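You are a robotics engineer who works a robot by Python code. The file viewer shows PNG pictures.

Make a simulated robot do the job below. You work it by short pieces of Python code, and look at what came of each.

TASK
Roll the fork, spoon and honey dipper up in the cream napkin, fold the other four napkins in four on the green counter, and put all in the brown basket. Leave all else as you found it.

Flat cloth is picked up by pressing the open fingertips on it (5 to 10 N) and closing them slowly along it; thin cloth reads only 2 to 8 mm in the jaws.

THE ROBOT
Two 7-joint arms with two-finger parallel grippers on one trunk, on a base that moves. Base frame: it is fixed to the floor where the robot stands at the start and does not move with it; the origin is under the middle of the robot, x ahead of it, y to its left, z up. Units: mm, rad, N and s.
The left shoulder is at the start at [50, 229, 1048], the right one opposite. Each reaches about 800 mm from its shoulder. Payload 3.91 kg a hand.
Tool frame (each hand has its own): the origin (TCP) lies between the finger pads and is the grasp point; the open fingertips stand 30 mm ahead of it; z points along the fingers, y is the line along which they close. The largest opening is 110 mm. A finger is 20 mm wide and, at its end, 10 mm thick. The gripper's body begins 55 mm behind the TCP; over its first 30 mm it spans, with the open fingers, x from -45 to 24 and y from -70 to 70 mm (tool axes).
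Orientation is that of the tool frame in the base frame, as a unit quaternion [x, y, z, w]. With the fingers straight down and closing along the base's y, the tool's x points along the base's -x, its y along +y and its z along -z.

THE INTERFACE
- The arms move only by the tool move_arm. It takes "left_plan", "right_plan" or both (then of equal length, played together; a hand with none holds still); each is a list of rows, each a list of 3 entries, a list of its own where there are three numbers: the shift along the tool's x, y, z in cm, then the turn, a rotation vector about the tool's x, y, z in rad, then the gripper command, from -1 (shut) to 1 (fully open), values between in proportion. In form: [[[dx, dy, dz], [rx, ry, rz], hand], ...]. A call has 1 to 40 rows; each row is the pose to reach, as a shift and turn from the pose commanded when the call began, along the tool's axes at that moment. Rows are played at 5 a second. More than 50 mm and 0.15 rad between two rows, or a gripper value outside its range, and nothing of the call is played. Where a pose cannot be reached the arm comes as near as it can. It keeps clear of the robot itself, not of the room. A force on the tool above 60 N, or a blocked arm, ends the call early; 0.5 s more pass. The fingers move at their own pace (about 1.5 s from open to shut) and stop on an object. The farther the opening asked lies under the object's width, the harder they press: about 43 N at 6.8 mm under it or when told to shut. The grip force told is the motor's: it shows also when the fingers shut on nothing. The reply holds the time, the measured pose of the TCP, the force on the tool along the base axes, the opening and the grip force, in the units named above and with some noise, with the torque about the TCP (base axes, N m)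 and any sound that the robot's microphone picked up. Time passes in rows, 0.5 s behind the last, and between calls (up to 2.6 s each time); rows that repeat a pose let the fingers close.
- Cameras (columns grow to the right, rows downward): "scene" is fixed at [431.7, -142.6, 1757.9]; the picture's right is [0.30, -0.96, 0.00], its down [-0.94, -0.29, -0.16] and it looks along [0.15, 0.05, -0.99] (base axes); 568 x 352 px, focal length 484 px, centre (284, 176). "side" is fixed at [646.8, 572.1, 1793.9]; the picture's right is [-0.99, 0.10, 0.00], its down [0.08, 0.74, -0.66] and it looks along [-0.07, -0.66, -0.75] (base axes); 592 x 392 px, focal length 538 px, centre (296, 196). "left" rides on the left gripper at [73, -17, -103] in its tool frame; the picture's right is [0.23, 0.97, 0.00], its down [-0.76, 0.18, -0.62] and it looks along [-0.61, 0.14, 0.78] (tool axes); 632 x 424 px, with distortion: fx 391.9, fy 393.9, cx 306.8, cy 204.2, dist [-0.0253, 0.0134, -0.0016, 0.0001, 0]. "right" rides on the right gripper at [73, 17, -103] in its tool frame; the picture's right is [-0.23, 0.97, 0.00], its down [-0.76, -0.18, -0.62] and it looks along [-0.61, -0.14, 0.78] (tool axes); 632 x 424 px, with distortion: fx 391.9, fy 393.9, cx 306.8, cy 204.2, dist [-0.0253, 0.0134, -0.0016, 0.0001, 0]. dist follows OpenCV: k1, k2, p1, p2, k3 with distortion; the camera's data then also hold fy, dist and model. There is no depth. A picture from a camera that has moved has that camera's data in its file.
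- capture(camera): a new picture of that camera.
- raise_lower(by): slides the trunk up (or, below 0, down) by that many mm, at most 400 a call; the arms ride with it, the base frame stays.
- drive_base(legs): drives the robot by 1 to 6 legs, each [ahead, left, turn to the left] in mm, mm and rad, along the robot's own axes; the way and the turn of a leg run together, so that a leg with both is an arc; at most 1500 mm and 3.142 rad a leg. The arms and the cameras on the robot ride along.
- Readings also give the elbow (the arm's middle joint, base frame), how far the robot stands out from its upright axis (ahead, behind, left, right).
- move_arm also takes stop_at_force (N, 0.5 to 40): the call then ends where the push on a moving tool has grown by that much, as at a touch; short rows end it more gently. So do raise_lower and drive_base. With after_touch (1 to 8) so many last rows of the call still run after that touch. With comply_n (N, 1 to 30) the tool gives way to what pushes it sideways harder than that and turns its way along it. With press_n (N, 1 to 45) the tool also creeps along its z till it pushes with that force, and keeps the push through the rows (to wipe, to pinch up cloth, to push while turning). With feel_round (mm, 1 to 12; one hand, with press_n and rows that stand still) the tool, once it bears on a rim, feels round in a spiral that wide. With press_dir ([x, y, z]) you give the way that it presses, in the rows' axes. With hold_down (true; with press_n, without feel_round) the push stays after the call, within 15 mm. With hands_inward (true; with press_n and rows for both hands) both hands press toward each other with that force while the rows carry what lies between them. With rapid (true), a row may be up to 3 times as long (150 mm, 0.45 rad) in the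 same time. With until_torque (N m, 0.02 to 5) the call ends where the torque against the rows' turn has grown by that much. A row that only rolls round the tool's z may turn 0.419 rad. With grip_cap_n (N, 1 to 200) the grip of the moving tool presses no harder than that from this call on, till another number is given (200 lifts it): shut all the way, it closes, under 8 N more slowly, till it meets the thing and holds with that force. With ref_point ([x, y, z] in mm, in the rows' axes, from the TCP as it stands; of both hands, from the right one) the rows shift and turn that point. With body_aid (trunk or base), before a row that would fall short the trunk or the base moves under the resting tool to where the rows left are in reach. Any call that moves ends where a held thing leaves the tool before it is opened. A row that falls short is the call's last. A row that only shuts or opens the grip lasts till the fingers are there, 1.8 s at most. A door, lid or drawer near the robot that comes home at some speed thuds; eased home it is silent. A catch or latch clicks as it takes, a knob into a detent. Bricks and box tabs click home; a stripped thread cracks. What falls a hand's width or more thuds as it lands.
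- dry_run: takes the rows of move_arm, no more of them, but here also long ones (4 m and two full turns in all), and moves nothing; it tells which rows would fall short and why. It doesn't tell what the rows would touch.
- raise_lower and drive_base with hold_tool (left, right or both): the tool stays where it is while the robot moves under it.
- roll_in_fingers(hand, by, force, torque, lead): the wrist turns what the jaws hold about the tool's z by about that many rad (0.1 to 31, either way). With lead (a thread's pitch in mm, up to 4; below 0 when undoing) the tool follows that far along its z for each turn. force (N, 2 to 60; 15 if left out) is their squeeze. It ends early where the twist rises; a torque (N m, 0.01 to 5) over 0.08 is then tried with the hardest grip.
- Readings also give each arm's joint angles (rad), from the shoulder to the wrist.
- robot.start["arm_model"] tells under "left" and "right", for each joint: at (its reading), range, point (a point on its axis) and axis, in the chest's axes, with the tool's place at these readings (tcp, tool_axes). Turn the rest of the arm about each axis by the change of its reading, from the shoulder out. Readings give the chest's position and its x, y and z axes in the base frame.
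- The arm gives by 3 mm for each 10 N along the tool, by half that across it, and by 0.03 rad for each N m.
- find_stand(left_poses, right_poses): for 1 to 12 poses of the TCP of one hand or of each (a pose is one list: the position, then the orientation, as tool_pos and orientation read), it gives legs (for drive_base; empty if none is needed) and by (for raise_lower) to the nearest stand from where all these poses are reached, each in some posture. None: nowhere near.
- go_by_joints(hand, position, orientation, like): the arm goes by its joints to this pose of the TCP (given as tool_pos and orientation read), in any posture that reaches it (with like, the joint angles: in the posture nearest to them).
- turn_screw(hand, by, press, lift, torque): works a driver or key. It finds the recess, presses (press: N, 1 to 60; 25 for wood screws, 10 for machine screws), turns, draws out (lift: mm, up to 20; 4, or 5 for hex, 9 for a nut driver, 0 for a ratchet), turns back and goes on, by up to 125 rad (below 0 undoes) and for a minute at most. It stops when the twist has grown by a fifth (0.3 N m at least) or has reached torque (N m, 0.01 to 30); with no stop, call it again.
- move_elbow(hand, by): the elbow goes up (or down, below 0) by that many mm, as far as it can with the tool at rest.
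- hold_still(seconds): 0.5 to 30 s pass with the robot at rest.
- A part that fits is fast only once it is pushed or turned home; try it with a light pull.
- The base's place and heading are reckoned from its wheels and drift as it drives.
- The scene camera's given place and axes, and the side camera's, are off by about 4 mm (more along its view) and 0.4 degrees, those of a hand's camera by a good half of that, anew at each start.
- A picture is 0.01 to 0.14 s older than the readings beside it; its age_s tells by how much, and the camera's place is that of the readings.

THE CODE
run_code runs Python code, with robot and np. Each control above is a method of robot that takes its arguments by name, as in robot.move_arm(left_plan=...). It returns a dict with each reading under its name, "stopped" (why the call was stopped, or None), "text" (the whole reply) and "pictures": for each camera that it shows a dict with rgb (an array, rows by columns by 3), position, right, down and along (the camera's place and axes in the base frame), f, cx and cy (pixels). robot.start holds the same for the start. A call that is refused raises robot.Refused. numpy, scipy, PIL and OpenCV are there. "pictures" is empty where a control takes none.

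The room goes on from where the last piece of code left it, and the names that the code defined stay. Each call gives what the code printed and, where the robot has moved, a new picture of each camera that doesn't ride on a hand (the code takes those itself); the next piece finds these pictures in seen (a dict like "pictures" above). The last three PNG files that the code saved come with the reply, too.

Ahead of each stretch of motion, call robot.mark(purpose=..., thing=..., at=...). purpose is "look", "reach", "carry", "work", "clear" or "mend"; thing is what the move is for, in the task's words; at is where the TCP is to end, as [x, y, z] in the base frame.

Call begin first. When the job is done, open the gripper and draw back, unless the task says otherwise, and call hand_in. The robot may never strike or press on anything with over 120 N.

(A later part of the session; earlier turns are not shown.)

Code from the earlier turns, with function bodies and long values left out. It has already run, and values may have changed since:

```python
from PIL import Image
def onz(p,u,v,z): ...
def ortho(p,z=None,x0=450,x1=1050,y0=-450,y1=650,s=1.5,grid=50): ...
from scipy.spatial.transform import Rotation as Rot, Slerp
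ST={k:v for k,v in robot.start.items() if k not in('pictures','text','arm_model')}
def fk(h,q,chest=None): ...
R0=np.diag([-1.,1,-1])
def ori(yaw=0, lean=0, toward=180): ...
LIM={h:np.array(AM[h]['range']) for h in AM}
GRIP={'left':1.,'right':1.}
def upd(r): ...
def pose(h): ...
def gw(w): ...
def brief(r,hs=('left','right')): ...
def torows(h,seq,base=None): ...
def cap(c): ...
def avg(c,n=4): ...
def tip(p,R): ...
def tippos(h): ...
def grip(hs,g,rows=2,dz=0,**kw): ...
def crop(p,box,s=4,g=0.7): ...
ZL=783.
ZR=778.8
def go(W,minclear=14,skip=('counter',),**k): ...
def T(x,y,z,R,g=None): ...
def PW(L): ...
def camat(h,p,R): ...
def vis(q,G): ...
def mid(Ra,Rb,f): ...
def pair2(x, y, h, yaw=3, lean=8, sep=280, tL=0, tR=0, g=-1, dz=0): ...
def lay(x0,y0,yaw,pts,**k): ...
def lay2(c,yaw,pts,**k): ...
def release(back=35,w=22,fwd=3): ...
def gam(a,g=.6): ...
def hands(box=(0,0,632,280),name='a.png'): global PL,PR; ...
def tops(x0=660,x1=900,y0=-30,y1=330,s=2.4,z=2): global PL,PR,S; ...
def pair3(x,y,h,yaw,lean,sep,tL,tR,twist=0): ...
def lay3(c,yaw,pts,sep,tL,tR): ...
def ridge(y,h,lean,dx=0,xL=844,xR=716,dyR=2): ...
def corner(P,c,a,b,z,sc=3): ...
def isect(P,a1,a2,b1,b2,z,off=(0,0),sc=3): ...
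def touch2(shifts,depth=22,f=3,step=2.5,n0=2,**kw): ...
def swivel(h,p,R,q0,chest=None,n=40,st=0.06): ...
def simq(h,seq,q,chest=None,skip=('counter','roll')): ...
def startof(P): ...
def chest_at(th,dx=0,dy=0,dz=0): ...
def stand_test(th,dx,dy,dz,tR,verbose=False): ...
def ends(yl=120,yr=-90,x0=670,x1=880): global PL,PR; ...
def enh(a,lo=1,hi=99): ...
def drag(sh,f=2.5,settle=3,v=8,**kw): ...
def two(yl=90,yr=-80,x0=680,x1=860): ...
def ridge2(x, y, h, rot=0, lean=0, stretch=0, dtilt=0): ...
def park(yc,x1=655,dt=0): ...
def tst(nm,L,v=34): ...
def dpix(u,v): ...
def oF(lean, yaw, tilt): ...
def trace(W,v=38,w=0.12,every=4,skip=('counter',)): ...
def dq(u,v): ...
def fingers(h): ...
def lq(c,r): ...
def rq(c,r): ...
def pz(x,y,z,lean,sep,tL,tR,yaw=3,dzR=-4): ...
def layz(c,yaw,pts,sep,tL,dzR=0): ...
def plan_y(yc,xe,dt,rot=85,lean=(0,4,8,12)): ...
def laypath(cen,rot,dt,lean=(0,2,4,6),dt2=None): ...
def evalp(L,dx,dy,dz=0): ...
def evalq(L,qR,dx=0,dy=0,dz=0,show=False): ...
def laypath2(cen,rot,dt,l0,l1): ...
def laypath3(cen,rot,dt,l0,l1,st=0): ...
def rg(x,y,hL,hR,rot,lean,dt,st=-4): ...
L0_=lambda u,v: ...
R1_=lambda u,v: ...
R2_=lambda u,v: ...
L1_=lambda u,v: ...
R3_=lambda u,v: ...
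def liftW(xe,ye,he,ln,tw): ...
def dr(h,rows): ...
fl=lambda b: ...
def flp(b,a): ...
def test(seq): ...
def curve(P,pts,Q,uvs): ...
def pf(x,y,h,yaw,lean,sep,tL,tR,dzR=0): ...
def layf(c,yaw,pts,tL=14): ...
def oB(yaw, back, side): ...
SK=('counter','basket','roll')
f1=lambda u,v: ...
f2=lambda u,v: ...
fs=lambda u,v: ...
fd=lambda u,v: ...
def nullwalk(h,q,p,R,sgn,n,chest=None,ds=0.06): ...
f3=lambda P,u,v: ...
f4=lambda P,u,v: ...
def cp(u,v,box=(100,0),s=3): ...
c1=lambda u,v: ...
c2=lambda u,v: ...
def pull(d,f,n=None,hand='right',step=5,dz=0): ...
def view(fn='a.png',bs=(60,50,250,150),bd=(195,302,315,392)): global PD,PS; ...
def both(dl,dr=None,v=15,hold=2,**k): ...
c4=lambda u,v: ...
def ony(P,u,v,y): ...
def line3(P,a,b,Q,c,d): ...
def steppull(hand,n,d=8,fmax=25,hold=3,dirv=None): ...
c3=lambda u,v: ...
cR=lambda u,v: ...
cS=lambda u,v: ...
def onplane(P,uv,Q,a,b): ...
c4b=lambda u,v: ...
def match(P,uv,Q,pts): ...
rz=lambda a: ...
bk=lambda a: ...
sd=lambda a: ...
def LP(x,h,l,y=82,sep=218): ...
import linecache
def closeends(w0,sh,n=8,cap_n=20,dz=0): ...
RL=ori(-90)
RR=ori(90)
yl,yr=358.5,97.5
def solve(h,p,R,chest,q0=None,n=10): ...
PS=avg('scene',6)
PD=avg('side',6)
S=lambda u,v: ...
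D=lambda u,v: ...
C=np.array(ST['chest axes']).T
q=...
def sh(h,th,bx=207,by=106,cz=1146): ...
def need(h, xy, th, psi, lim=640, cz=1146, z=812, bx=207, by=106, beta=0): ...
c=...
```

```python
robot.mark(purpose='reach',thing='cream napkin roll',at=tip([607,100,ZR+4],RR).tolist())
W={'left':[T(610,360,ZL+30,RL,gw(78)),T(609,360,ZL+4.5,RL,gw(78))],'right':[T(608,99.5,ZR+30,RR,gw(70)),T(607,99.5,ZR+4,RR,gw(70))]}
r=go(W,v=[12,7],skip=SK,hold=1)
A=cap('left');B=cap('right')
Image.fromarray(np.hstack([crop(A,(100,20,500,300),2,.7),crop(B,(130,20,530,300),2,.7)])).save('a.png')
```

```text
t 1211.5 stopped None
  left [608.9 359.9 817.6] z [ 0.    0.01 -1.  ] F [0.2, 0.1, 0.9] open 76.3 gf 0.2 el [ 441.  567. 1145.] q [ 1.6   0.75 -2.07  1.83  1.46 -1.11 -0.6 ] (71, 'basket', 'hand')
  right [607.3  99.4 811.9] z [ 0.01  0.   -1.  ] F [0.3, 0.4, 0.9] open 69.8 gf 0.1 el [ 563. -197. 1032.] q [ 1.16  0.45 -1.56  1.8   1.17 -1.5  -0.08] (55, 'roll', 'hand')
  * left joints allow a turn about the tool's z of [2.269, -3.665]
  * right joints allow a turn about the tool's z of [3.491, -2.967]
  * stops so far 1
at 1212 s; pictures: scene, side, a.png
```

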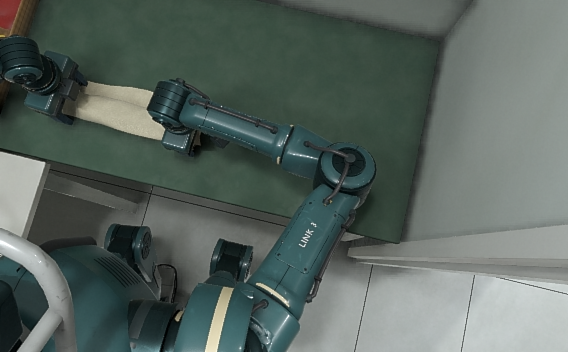

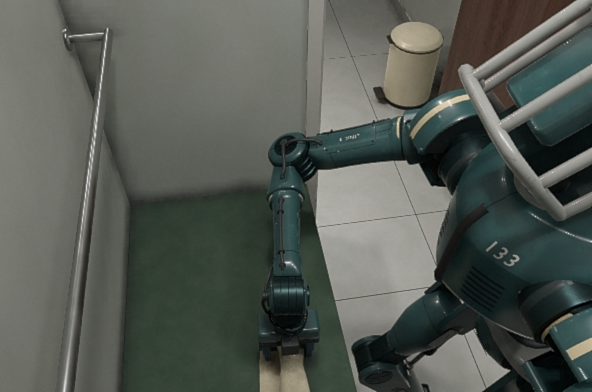

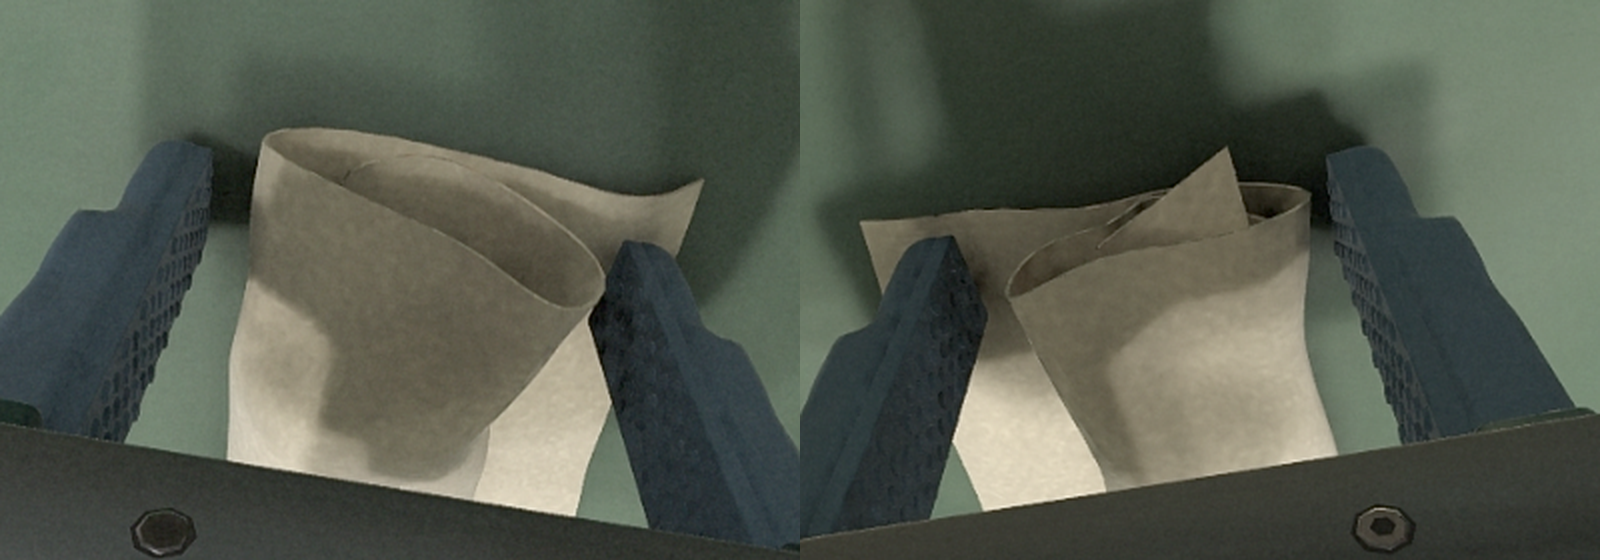

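```python
def closeends(w0,sh,n=6,cap_n=20):
    plan={};end={}
    for h in w0:
        p,R=pose(h);s=np.array(sh[h],float)
        plan[h+'_plan']=torows(h,[(p+s*i/n,R,gw(w0[h]-(w0[h]-16)*i/n)) for i in range(1,n+1)]);GRIP[h]=gw(16)
    r=upd(robot.move_arm(**plan,grip_cap_n=200))
    r=grip(list(w0),-1,rows=1,grip_cap_n=cap_n);print('  tips',[tippos(h).round(1) for h in w0]);return r
robot.mark(purpose='work',thing='cream napkin roll',at=tip([607,101,ZR+4],RR).tolist())
r=closeends({'left':76,'right':70},{'left':[-2,-1.5,0],'right':[0,1.5,0]})
PL=avg('left',3);PR=avg('right',3)
Image.fromarray(np.hstack([crop(PL,(120,0,560,300),2,.7),crop(PR,(70,0,510,300),2,.7)])).save('a.png')
view('b.png',(40,30,230,150),(190,300,330,392))
```

```text
t 1215.8 stopped None
  left [606.1 358.3 818.3] z [ 0.  0. -1.] F [0.4, 0.0, 1.0] open 4.0 gf 22.2 el [ 440.  567. 1145.] q [ 1.6   0.75 -2.07  1.84  1.46 -1.11 -0.59] (72, 'basket', 'hand')
  right [606.7 101.5 813.8] z [ 0.01 -0.   -1.  ] F [0.4, 0.8, 3.6] open 5.3 gf 23.4 el [ 564. -195. 1032.] q [ 1.16  0.44 -1.55  1.8   1.16 -1.5  -0.08] (57, 'roll', 'hand')
  * left_mean force [0.17, -0.04, 1.06]
  * right_mean force [0.38, 0.8, 3.56]
  * left joints allow a turn about the tool's z of [2.269, -3.665]
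  * right joints allow a turn about the tool's z of [3.491, -2.967]
  * stops so far 1
  tips [array([606.1, 358.4, 788.3]), array([607. , 101.5, 783.8])]
at 1217 s; pictures: scene, side, a.png, b.png
```

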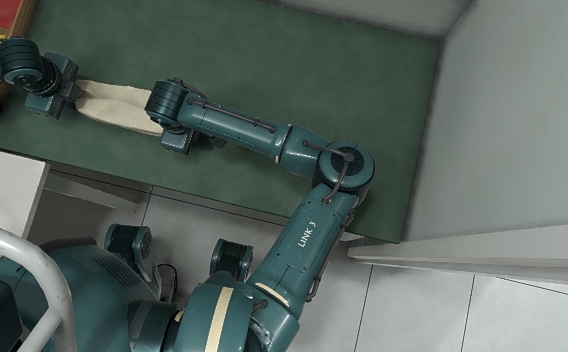

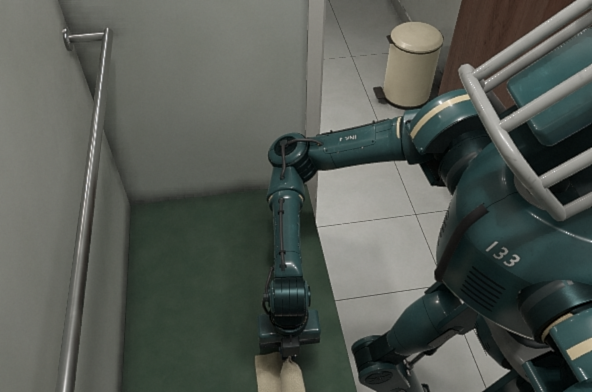

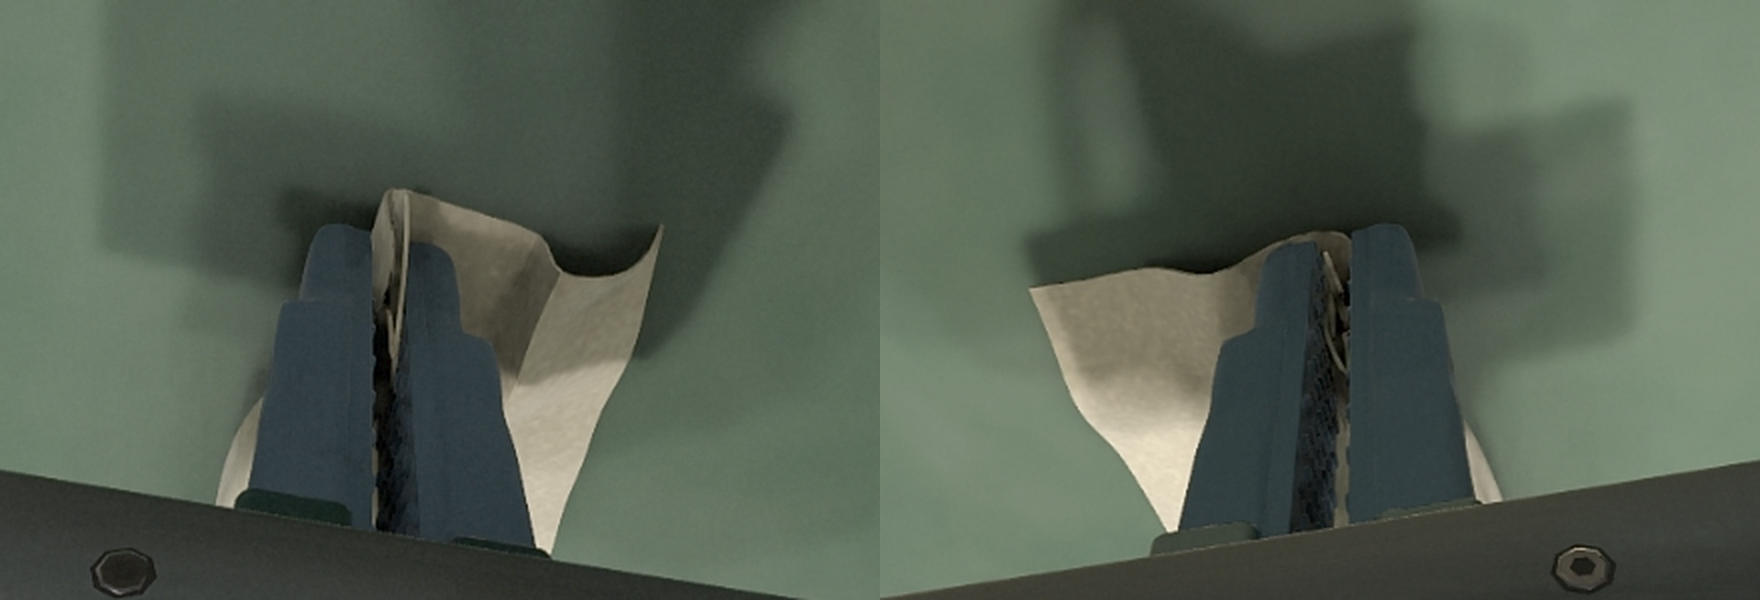

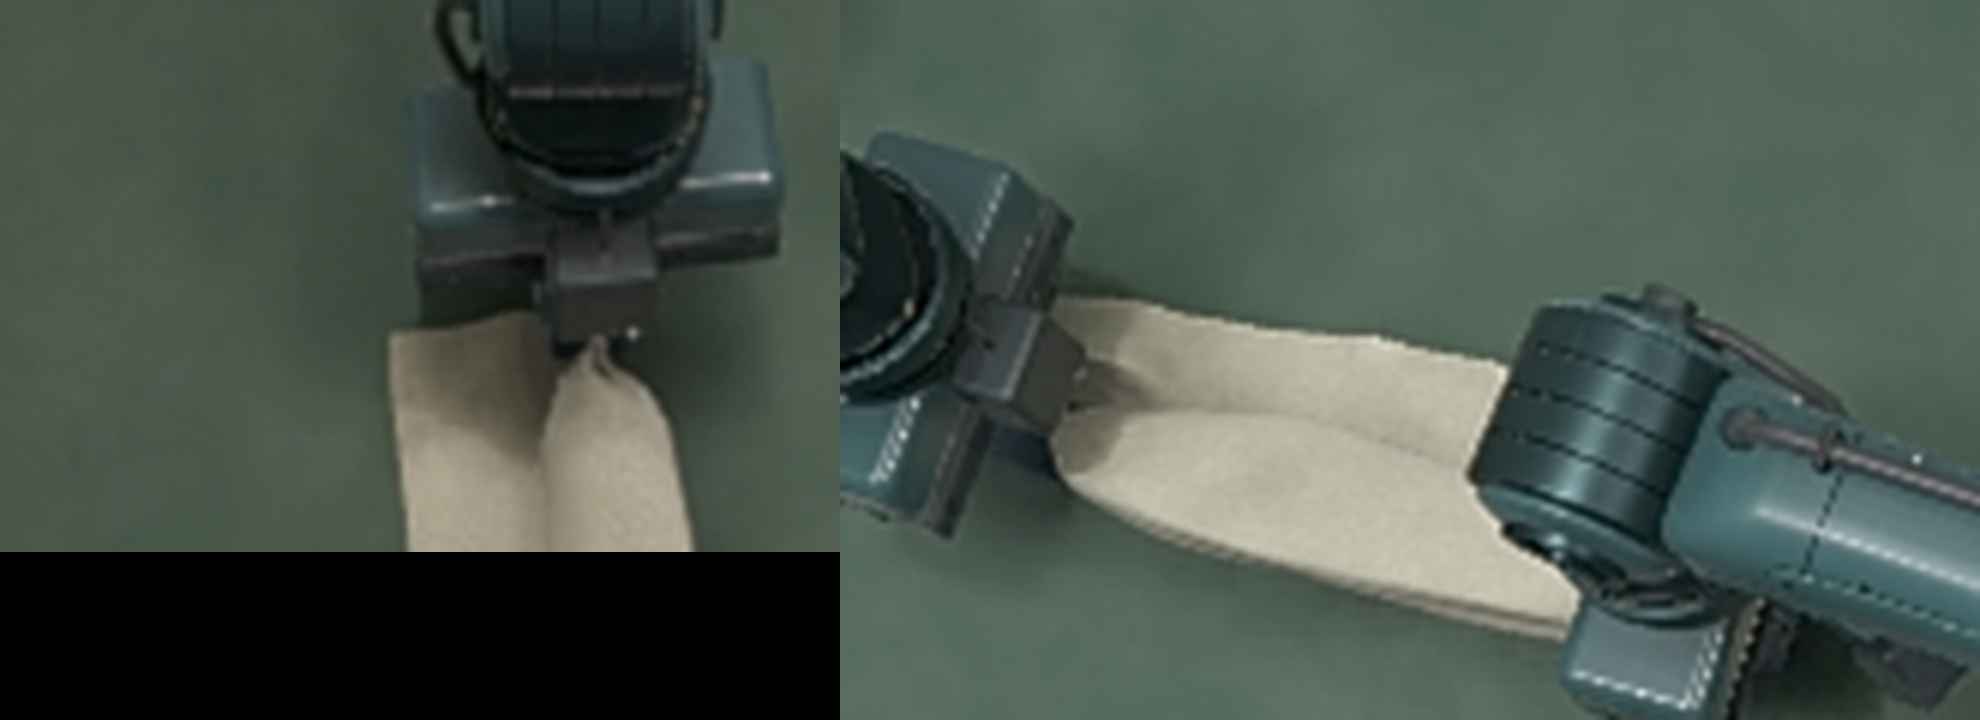

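```python
RL6=ori(-90,52,0);RR6=ori(90,52,0)
robot.mark(purpose='work',thing='cream napkin roll',at=tip([600,yr,ZR+17],RR6).tolist())
W={'left':[T(602,359,ZL+18,ori(-90,10,0)),T(597,359.5,ZL+25,ori(-90,34,0)),T(598,359.5,ZL+18,RL6)],
   'right':[T(603,101,ZR+18,ori(90,10,0)),T(598,100,ZR+25,ori(90,34,0)),T(600,100,ZR+18,RR6)]}
trace(W,v=7,w=0.09,skip=SK,every=6)
r=go(W,v=7,w=0.09,skip=SK,hold=3)
PL=avg('left',3);PR=avg('right',3);PS=avg('scene',6);PD=avg('side',4)
Image.fromarray(np.hstack([crop(PL,(120,0,560,300),2,.7),crop(PR,(70,0,510,300),2,.7)])).save('a.png')
Image.fromarray(ortho(PS,786,530,730,60,420,4,20)).save('b.png')
Image.fromarray(crop(PD,(190,300,330,392),6,.8)).save('c.png')
```

```text
left 5 0 [ 1.55  0.56 -2.02  1.41  1.93 -1.48 -0.94] [ 480.  522. 1133.] (162, 'white', 'hand')
    left 11 0 [ 1.36  0.25 -2.04  0.75  2.12 -1.93 -1.23] [ 516.  435. 1075.] (102, 'back', 'fore')
  worst (102, 'back', 'fore', 11)
    right 5 0 [ 1.15  0.36 -1.44  1.43  1.62 -1.67 -0.38] [ 569. -170. 1028.] (127, 'part', 'upper')
    right 11 0 [ 1.11  0.14 -1.42  0.83  1.85 -1.94 -0.68] [ 566. -103. 1012.] (115, 'back', 'fore')
  worst (103, 'part', 'upper', 0)
every row is in reach
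gap 165.7
t 1220.2 stopped None
  left [621.9 359.5 819. ] z [-0.79 -0.   -0.62] F [0.7, -0.5, 0.6] open 3.7 gf 21.7 el [ 515.  436. 1074.] q [ 1.36  0.25 -2.03  0.75  2.12 -1.93 -1.23] (66, 'basket', 'hand')
  right [623.2  99.6 813.8] z [-0.79  0.   -0.61] F [0.0, -0.6, 1.0] open 5.3 gf 22.0 el [ 565. -103. 1008.] q [ 1.1   0.14 -1.39  0.83  1.83 -1.95 -0.68] (13, 'roll', 'hand')
  * left_mean force [0.7, -0.44, 0.57]
  * right_mean force [0.03, -0.71, 0.98]
  * left joints allow a turn about the tool's z of [1.745, -4.363]
  * right joints allow a turn about the tool's z of [3.84, -2.269]
  * stops so far 1
at 1220 s; pictures: scene, side, a.png, b.png, c.png
```

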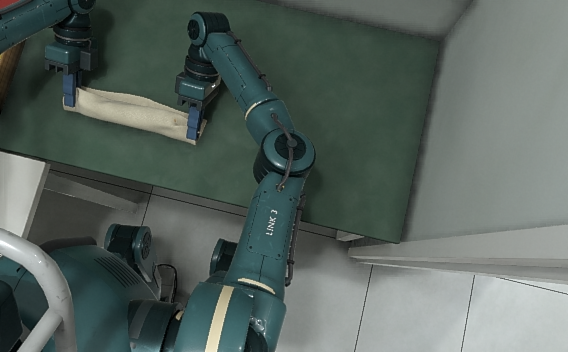

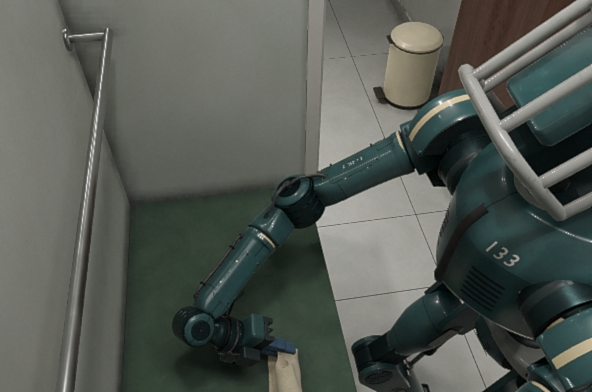

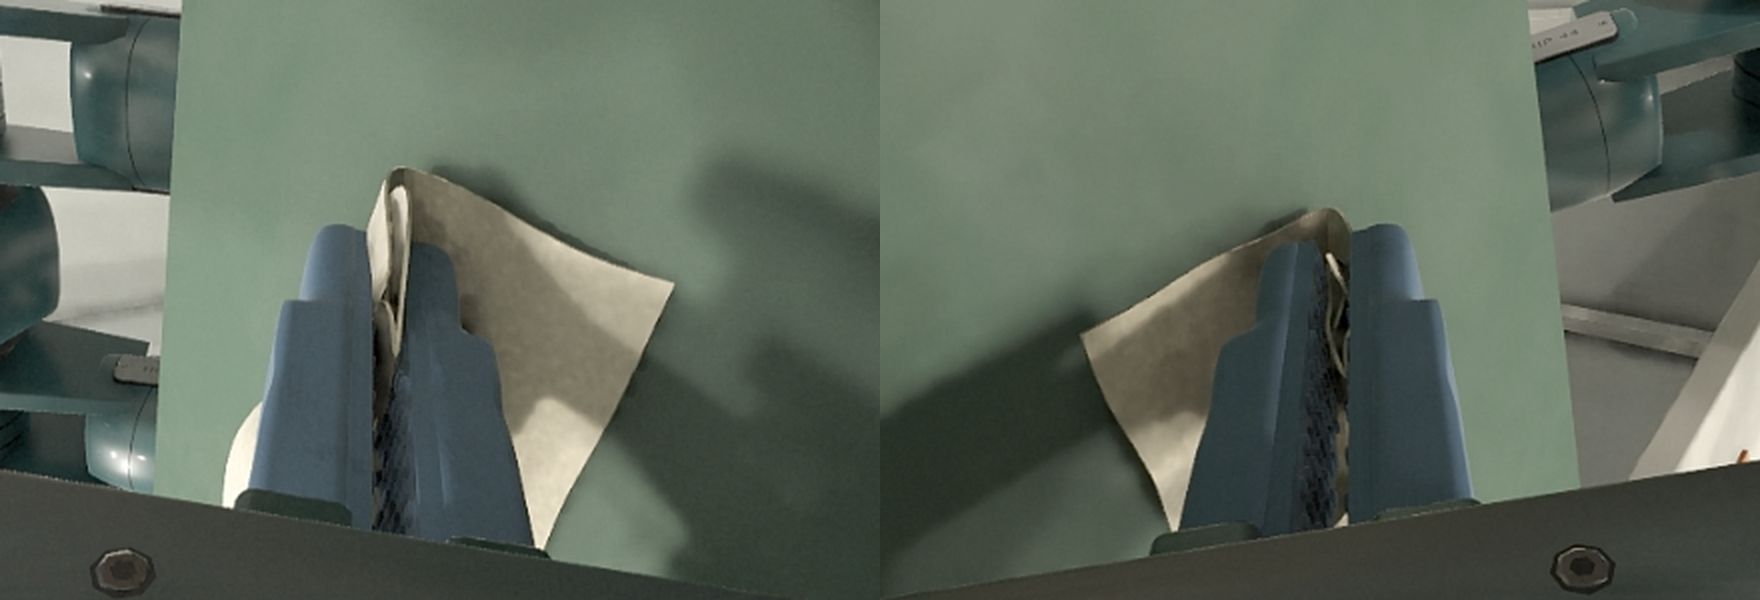

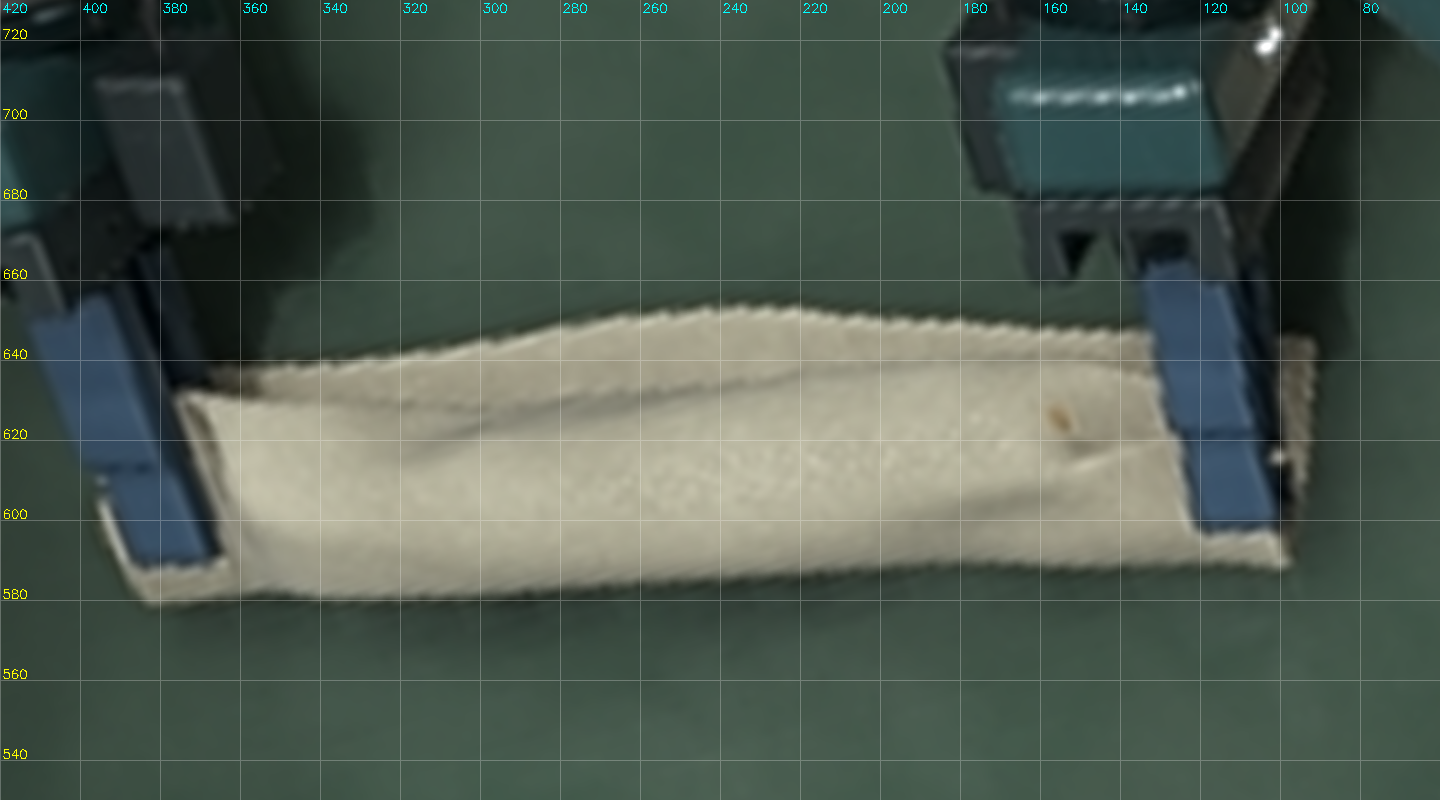

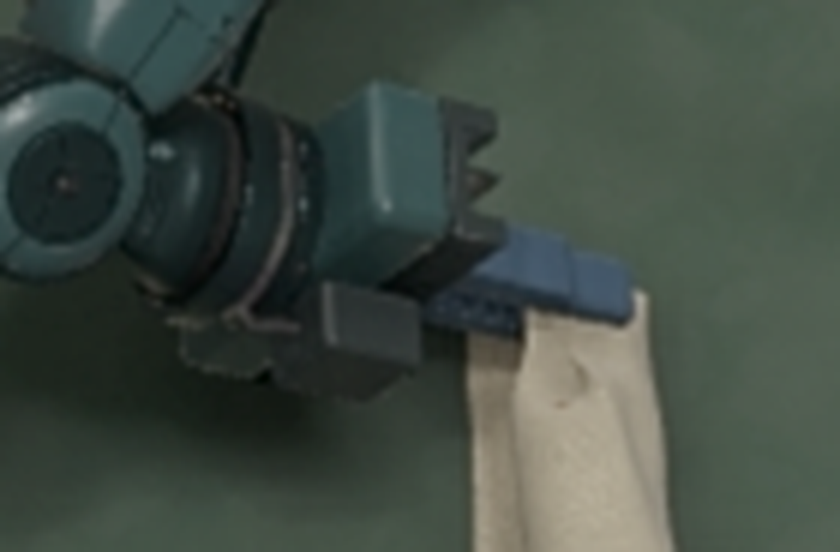

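```python
RLc=ori(-90,12,-90);RRc=ori(90,12,-90)
robot.mark(purpose='reach',thing='cream napkin roll',at=tip([616,100,ZR+56],RRc).tolist())
W={'left':[T(599,359.5,ZL+18,RL6,gw(14)),T(641,360,ZL+19,ori(-90,43,0),gw(18)),T(654,361,ZL+50,ori(-90,22,0),gw(46)),T(614,364,ZL+56,RLc,gw(76))],
   'right':[T(601,100,ZR+18,RR6,gw(14)),T(646,99,ZR+19,ori(90,43,0),gw(18)),T(658,99,ZR+50,ori(90,22,0),gw(46)),T(617,100,ZR+56,RRc,gw(76))]}
trace(W,v=[2,8,12,12],skip=SK,every=6)
r=go(W,v=[2,8,12,12],skip=SK,hold=1,grip_cap_n=200)
PL=avg('left',5);PR=avg('right',5);PS=avg('scene',6);PD=avg('side',4)
Image.fromarray(np.hstack([crop(PL,(120,0,460,300),2,.7),crop(PR,(170,0,510,300),2,.7)])).save('a.png')
Image.fromarray(np.hstack([ortho(PL,788,540,700,260,400,5,10),ortho(PR,784,540,700,60,200,5,10)])).save('b.png')
view('c.png',(40,50,230,160),(230,320,330,392))
```

```text
left 5 0 [ 1.38  0.2  -2.02  0.63  2.08 -1.89 -1.3 ] [ 522.  419. 1079.] (84, 'back', 'fore')
    left 11 0 [ 1.66  0.53 -2.04  1.43  1.84 -1.41 -0.88] [ 485.  515. 1163.] (164, 'back', 'hand')
    left 15 0 [ 1.79  0.63 -2.15  1.86  1.51 -1.27 -0.48] [ 463.  539. 1192.] (156, 'white', 'hand')
  worst (82, 'back', 'fore', 6)
    right 5 0 [ 1.16  0.09 -1.41  0.72  1.76 -1.92 -0.77] [ 572.  -88. 1027.] (93, 'back', 'fore')
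    right 11 0 [ 1.23  0.41 -1.41  1.47  1.52 -1.6  -0.4 ] [ 575. -184. 1053.] (113, 'part', 'upper')
    right 15 0 [ 1.18  0.59 -1.43  1.92  1.27 -1.4  -0.15] [ 553. -240. 1047.] (58, 'part', 'upper')
  worst (58, 'part', 'upper', 15)
every row is in reach
gap 169.2
t 1224.1 stopped None
  left [614.1 358.2 869. ] z [ 0.    0.2  -0.98] F [0.4, 0.0, 0.7] open 76.3 gf 0.1 el [ 462.  539. 1194.] q [ 1.8   0.63 -2.16  1.86  1.52 -1.26 -0.49] (129, 'basket', 'hand')
  right [617.4  93.7 864.9] z [-0.    0.2  -0.98] F [0.2, 0.9, 1.3] open 76.9 gf 0.0 el [ 557. -240. 1057.] q [ 1.23  0.6  -1.48  1.91  1.3  -1.36 -0.14] (58, 'part', 'upper')
  * left joints allow a turn about the tool's z of [2.443, -3.491]
  * right joints allow a turn about the tool's z of [3.491, -2.793]
  * stops so far 1
at 1225 s; pictures: scene, side, a.png, b.png, c.png
```

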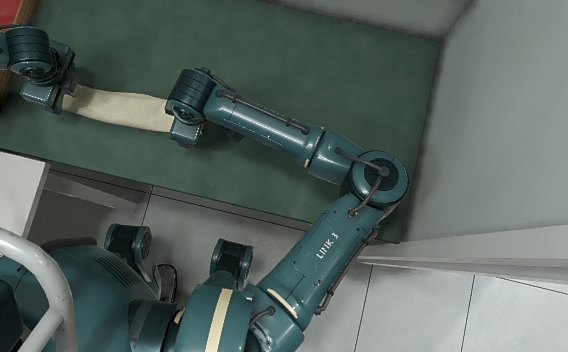

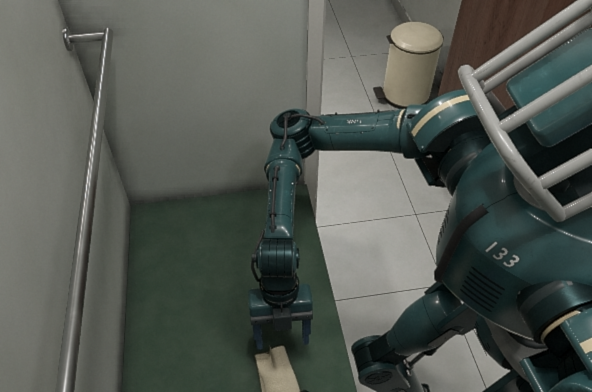

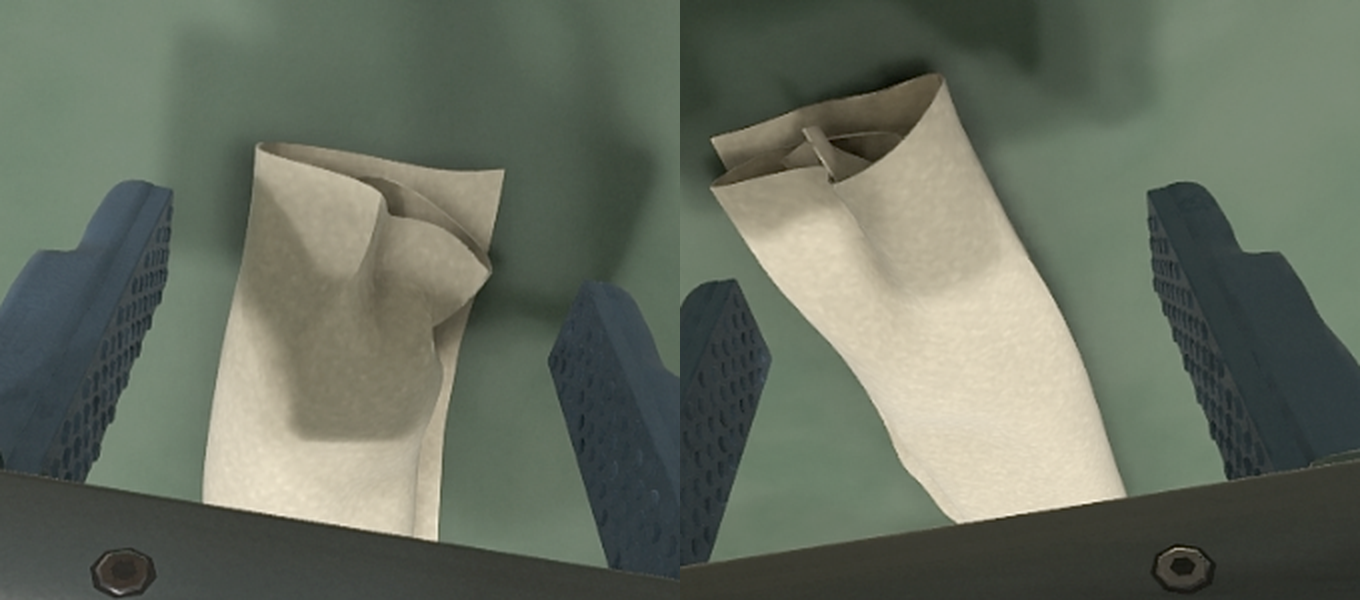

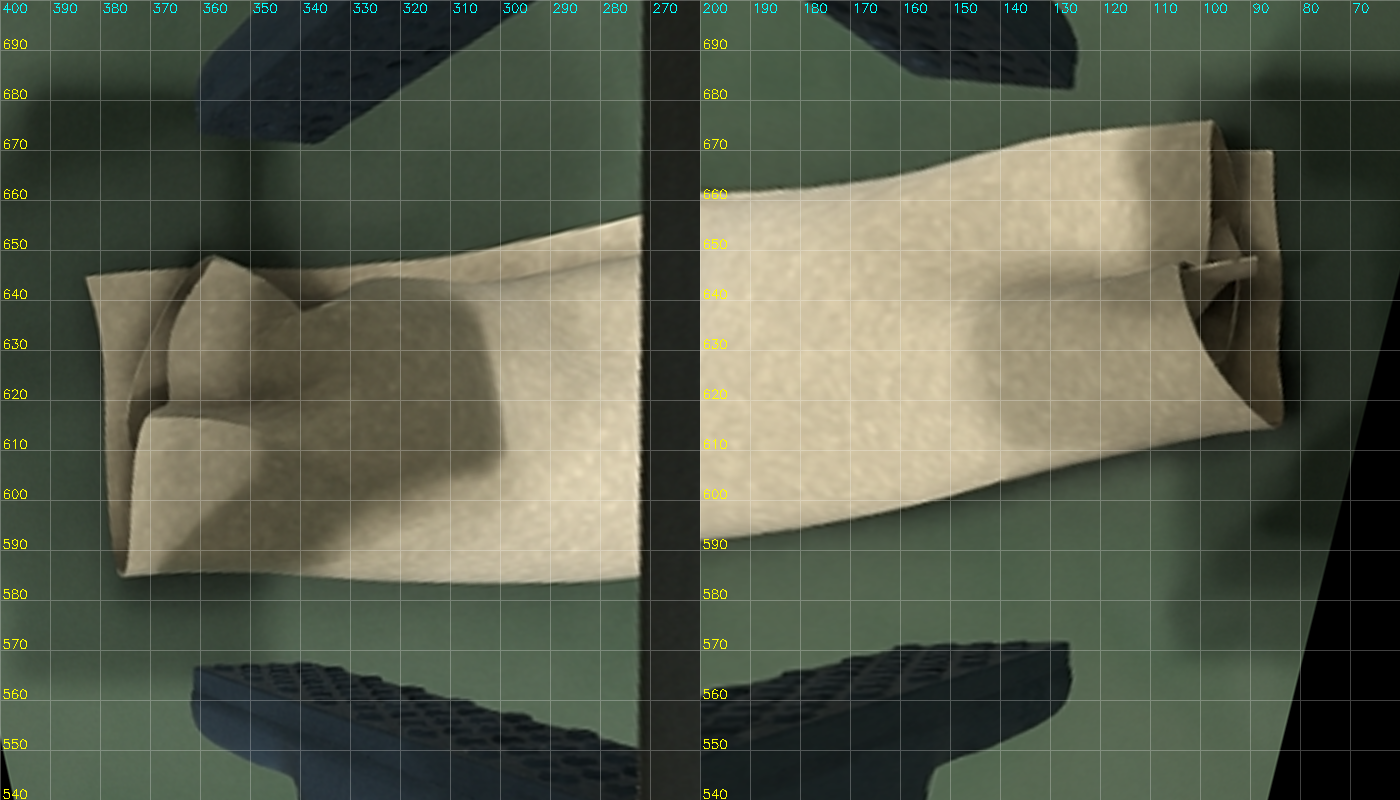

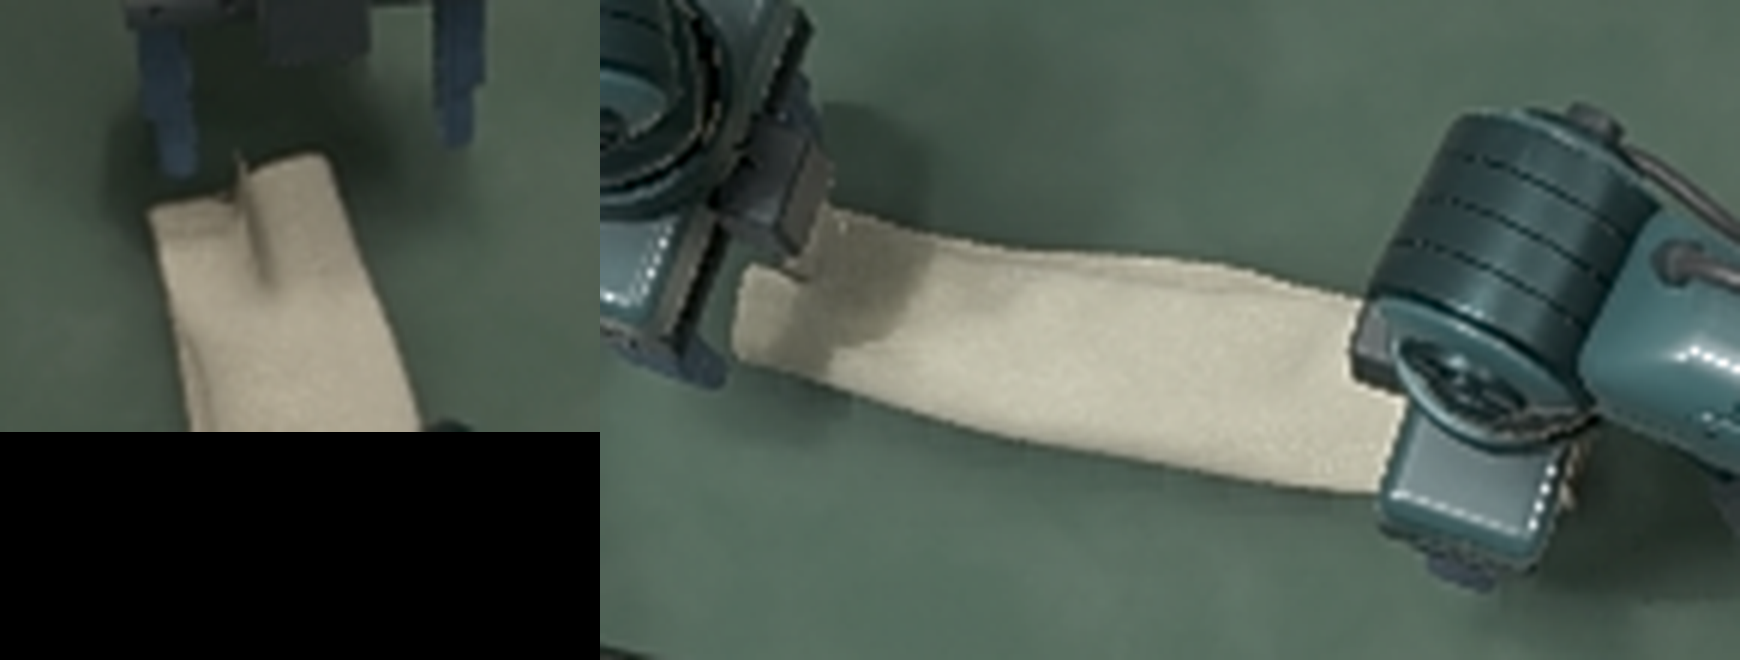

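```python
RLc=ori(-90+3,12,-87);RRc=ori(90+9,12,-81)
robot.mark(purpose='reach',thing='cream napkin roll',at=tip([642,104,ZR+2],RRc).tolist())
W={'left':[T(615,360,ZL+30,RLc,gw(78)),T(615,365,ZL+7,RLc,gw(78))],'right':[T(640,98,ZR+34,RRc,gw(78)),T(642,103,ZR+7,RRc,gw(78))]}
trace(W,v=[12,8],skip=SK,every=6)
r=go(W,v=[12,8],skip=SK,hold=1)
A=avg('left',3);B=avg('right',3)
Image.fromarray(np.hstack([crop(A,(100,20,500,300),2,.7),crop(B,(130,20,530,300),2,.7)])).save('a.png')
Image.fromarray(np.hstack([ortho(A,785,550,700,290,400,5,10),ortho(B,780,570,720,60,170,5,10)])).save('b.png')
```

```text
left 5 0 [ 1.71  0.58 -2.19  1.8   1.46 -1.2  -0.42] [ 475.  528. 1170.] (121, 'white', 'hand')
    left 7 0 [ 1.7   0.58 -2.2   1.79  1.45 -1.19 -0.42] [ 475.  529. 1167.] (116, 'white', 'hand')
  worst (116, 'white', 'hand', 7)
    right 5 0 [ 1.18  0.56 -1.52  1.74  1.31 -1.29 -0.42] [ 557. -229. 1043.] (69, 'part', 'upper')
    right 7 0 [ 1.17  0.55 -1.52  1.73  1.29 -1.27 -0.43] [ 557. -226. 1039.] (72, 'part', 'upper')
  worst (59, 'part', 'upper', 0)
every row is in reach
gap 162.1
t 1226.9 stopped None
  left [615.2 359.3 818.6] z [-0.01  0.21 -0.98] F [0.3, 0.1, 0.7] open 76.3 gf 0.0 el [ 475.  529. 1165.] q [ 1.68  0.58 -2.19  1.78  1.45 -1.2  -0.42] (100, 'basket', 'hand')
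  right [642.8  96.9 814.5] z [-0.03  0.21 -0.98] F [0.2, 0.7, 1.4] open 76.9 gf 0.0 el [ 557. -226. 1041.] q [ 1.18  0.55 -1.54  1.73  1.29 -1.26 -0.43] (51, 'roll', 'hand')
  * left joints allow a turn about the tool's z of [2.443, -3.491]
  * right joints allow a turn about the tool's z of [4.014, -2.618]
  * stops so far 1
at 1227 s; pictures: scene, side, a.png, b.png
```

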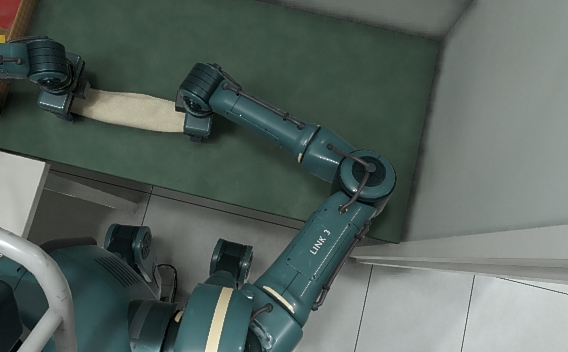

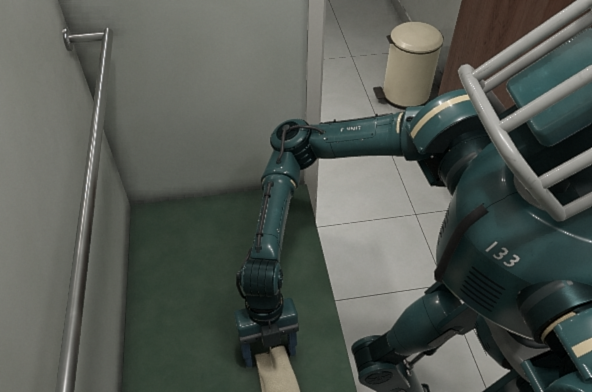

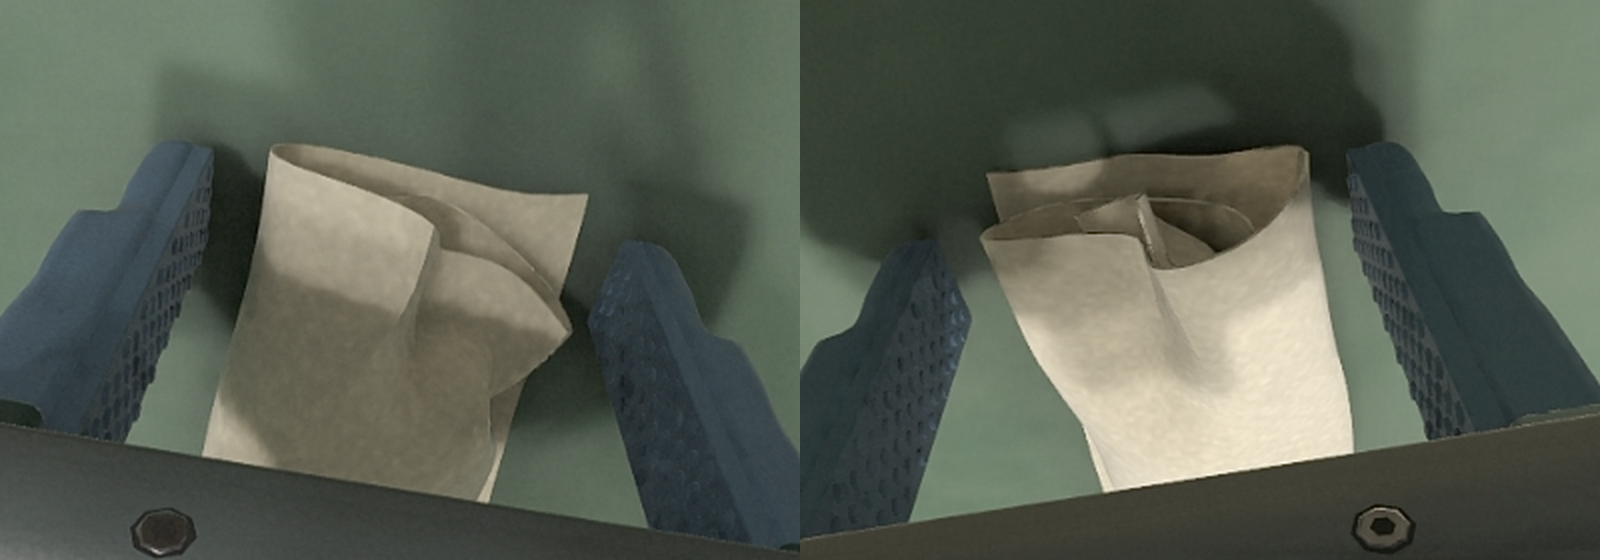

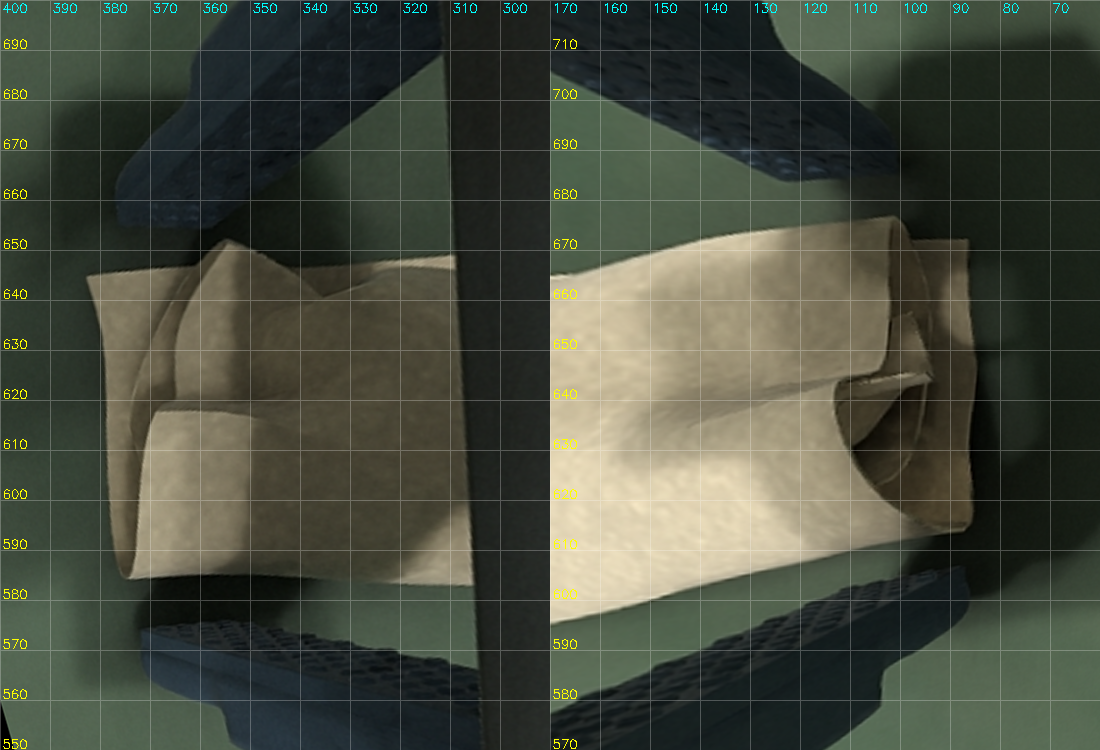

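```python
r=touch2({'left':[0,0],'right':[0,0]},depth=5,f=2,step=2.5)
robot.mark(purpose='carry',thing='cream napkin roll',at=tip([642,104,ZR+2],RRc).tolist())
plan={}
for h,s in (('left',[0,-1,0]),('right',[-1,1,0])):
    p,R=pose(h);s=np.array(s,float);n=9
    plan[h+'_plan']=torows(h,[(p,R,gw(77))]*2+[(p+s*i/n,R,gw(77-(77-16)*i/n)) for i in range(1,n+1)]);GRIP[h]=gw(16)
r=upd(robot.move_arm(**plan,press_n=3.5));brief(r);print(tippos('left').round(1),tippos('right').round(1))
A=avg('left',3);B=avg('right',3)
Image.fromarray(np.hstack([crop(A,(100,20,500,300),2,.7),crop(B,(130,20,530,300),2,.7)])).save('a.png')
```

```text
t 1228.1 stopped stopped in row 2 (left hand): the force on the tool changed by as much as was asked; the commanded pose now lies on the row's line, as far along as the tool got
  left [615.4 359.3 814.8] z [-0.01  0.21 -0.98] F [0.1, 0.1, 0.8] open 76.3 gf 0.1 el [ 476.  528. 1162.] q [ 1.67  0.58 -2.19  1.78  1.44 -1.2  -0.41] (98, 'basket', 'hand')
  right [642.9  96.8 810.8] z [-0.03  0.21 -0.98] F [0.4, 0.9, 1.4] open 76.9 gf 0.0 el [ 557. -225. 1040.] q [ 1.17  0.55 -1.54  1.72  1.29 -1.26 -0.43] (47, 'roll', 'hand')
  * left joints allow a turn about the tool's z of [2.443, -3.491]
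  * right joints allow a turn about the tool's z of [4.189, -2.618]
  * stops so far 1
  * stopped in row 2 (left hand) the force on the tool changed by as much as was asked; the commanded pose now lies on the row's line, as far along as the tool got
  tips [array([615. , 365.7, 785.5]), array([642.1, 103. , 781.5])]
t 1231.9 stopped None
  left [616.4 357.9 814.4] z [-0.01  0.21 -0.98] F [2.2, 0.3, 3.8] open 14.6 gf 2.4 el [ 476.  527. 1161.] q [ 1.67  0.58 -2.19  1.77  1.44 -1.2  -0.42] (99, 'basket', 'hand')
  right [642.4  98.5 808.8] z [-0.03  0.21 -0.98] F [0.3, 0.3, 3.6] open 14.6 gf 6.2 el [ 556. -225. 1038.] q [ 1.16  0.54 -1.54  1.72  1.29 -1.25 -0.44] (45, 'roll', 'hand')
  * left joints allow a turn about the tool's z of [2.443, -3.491]
  * right joints allow a turn about the tool's z of [4.189, -2.618]
  * stops so far 1
[616.  364.3 785.1] [641.5 104.9 779.5]
at 1232 s; pictures: scene, side, a.png
```

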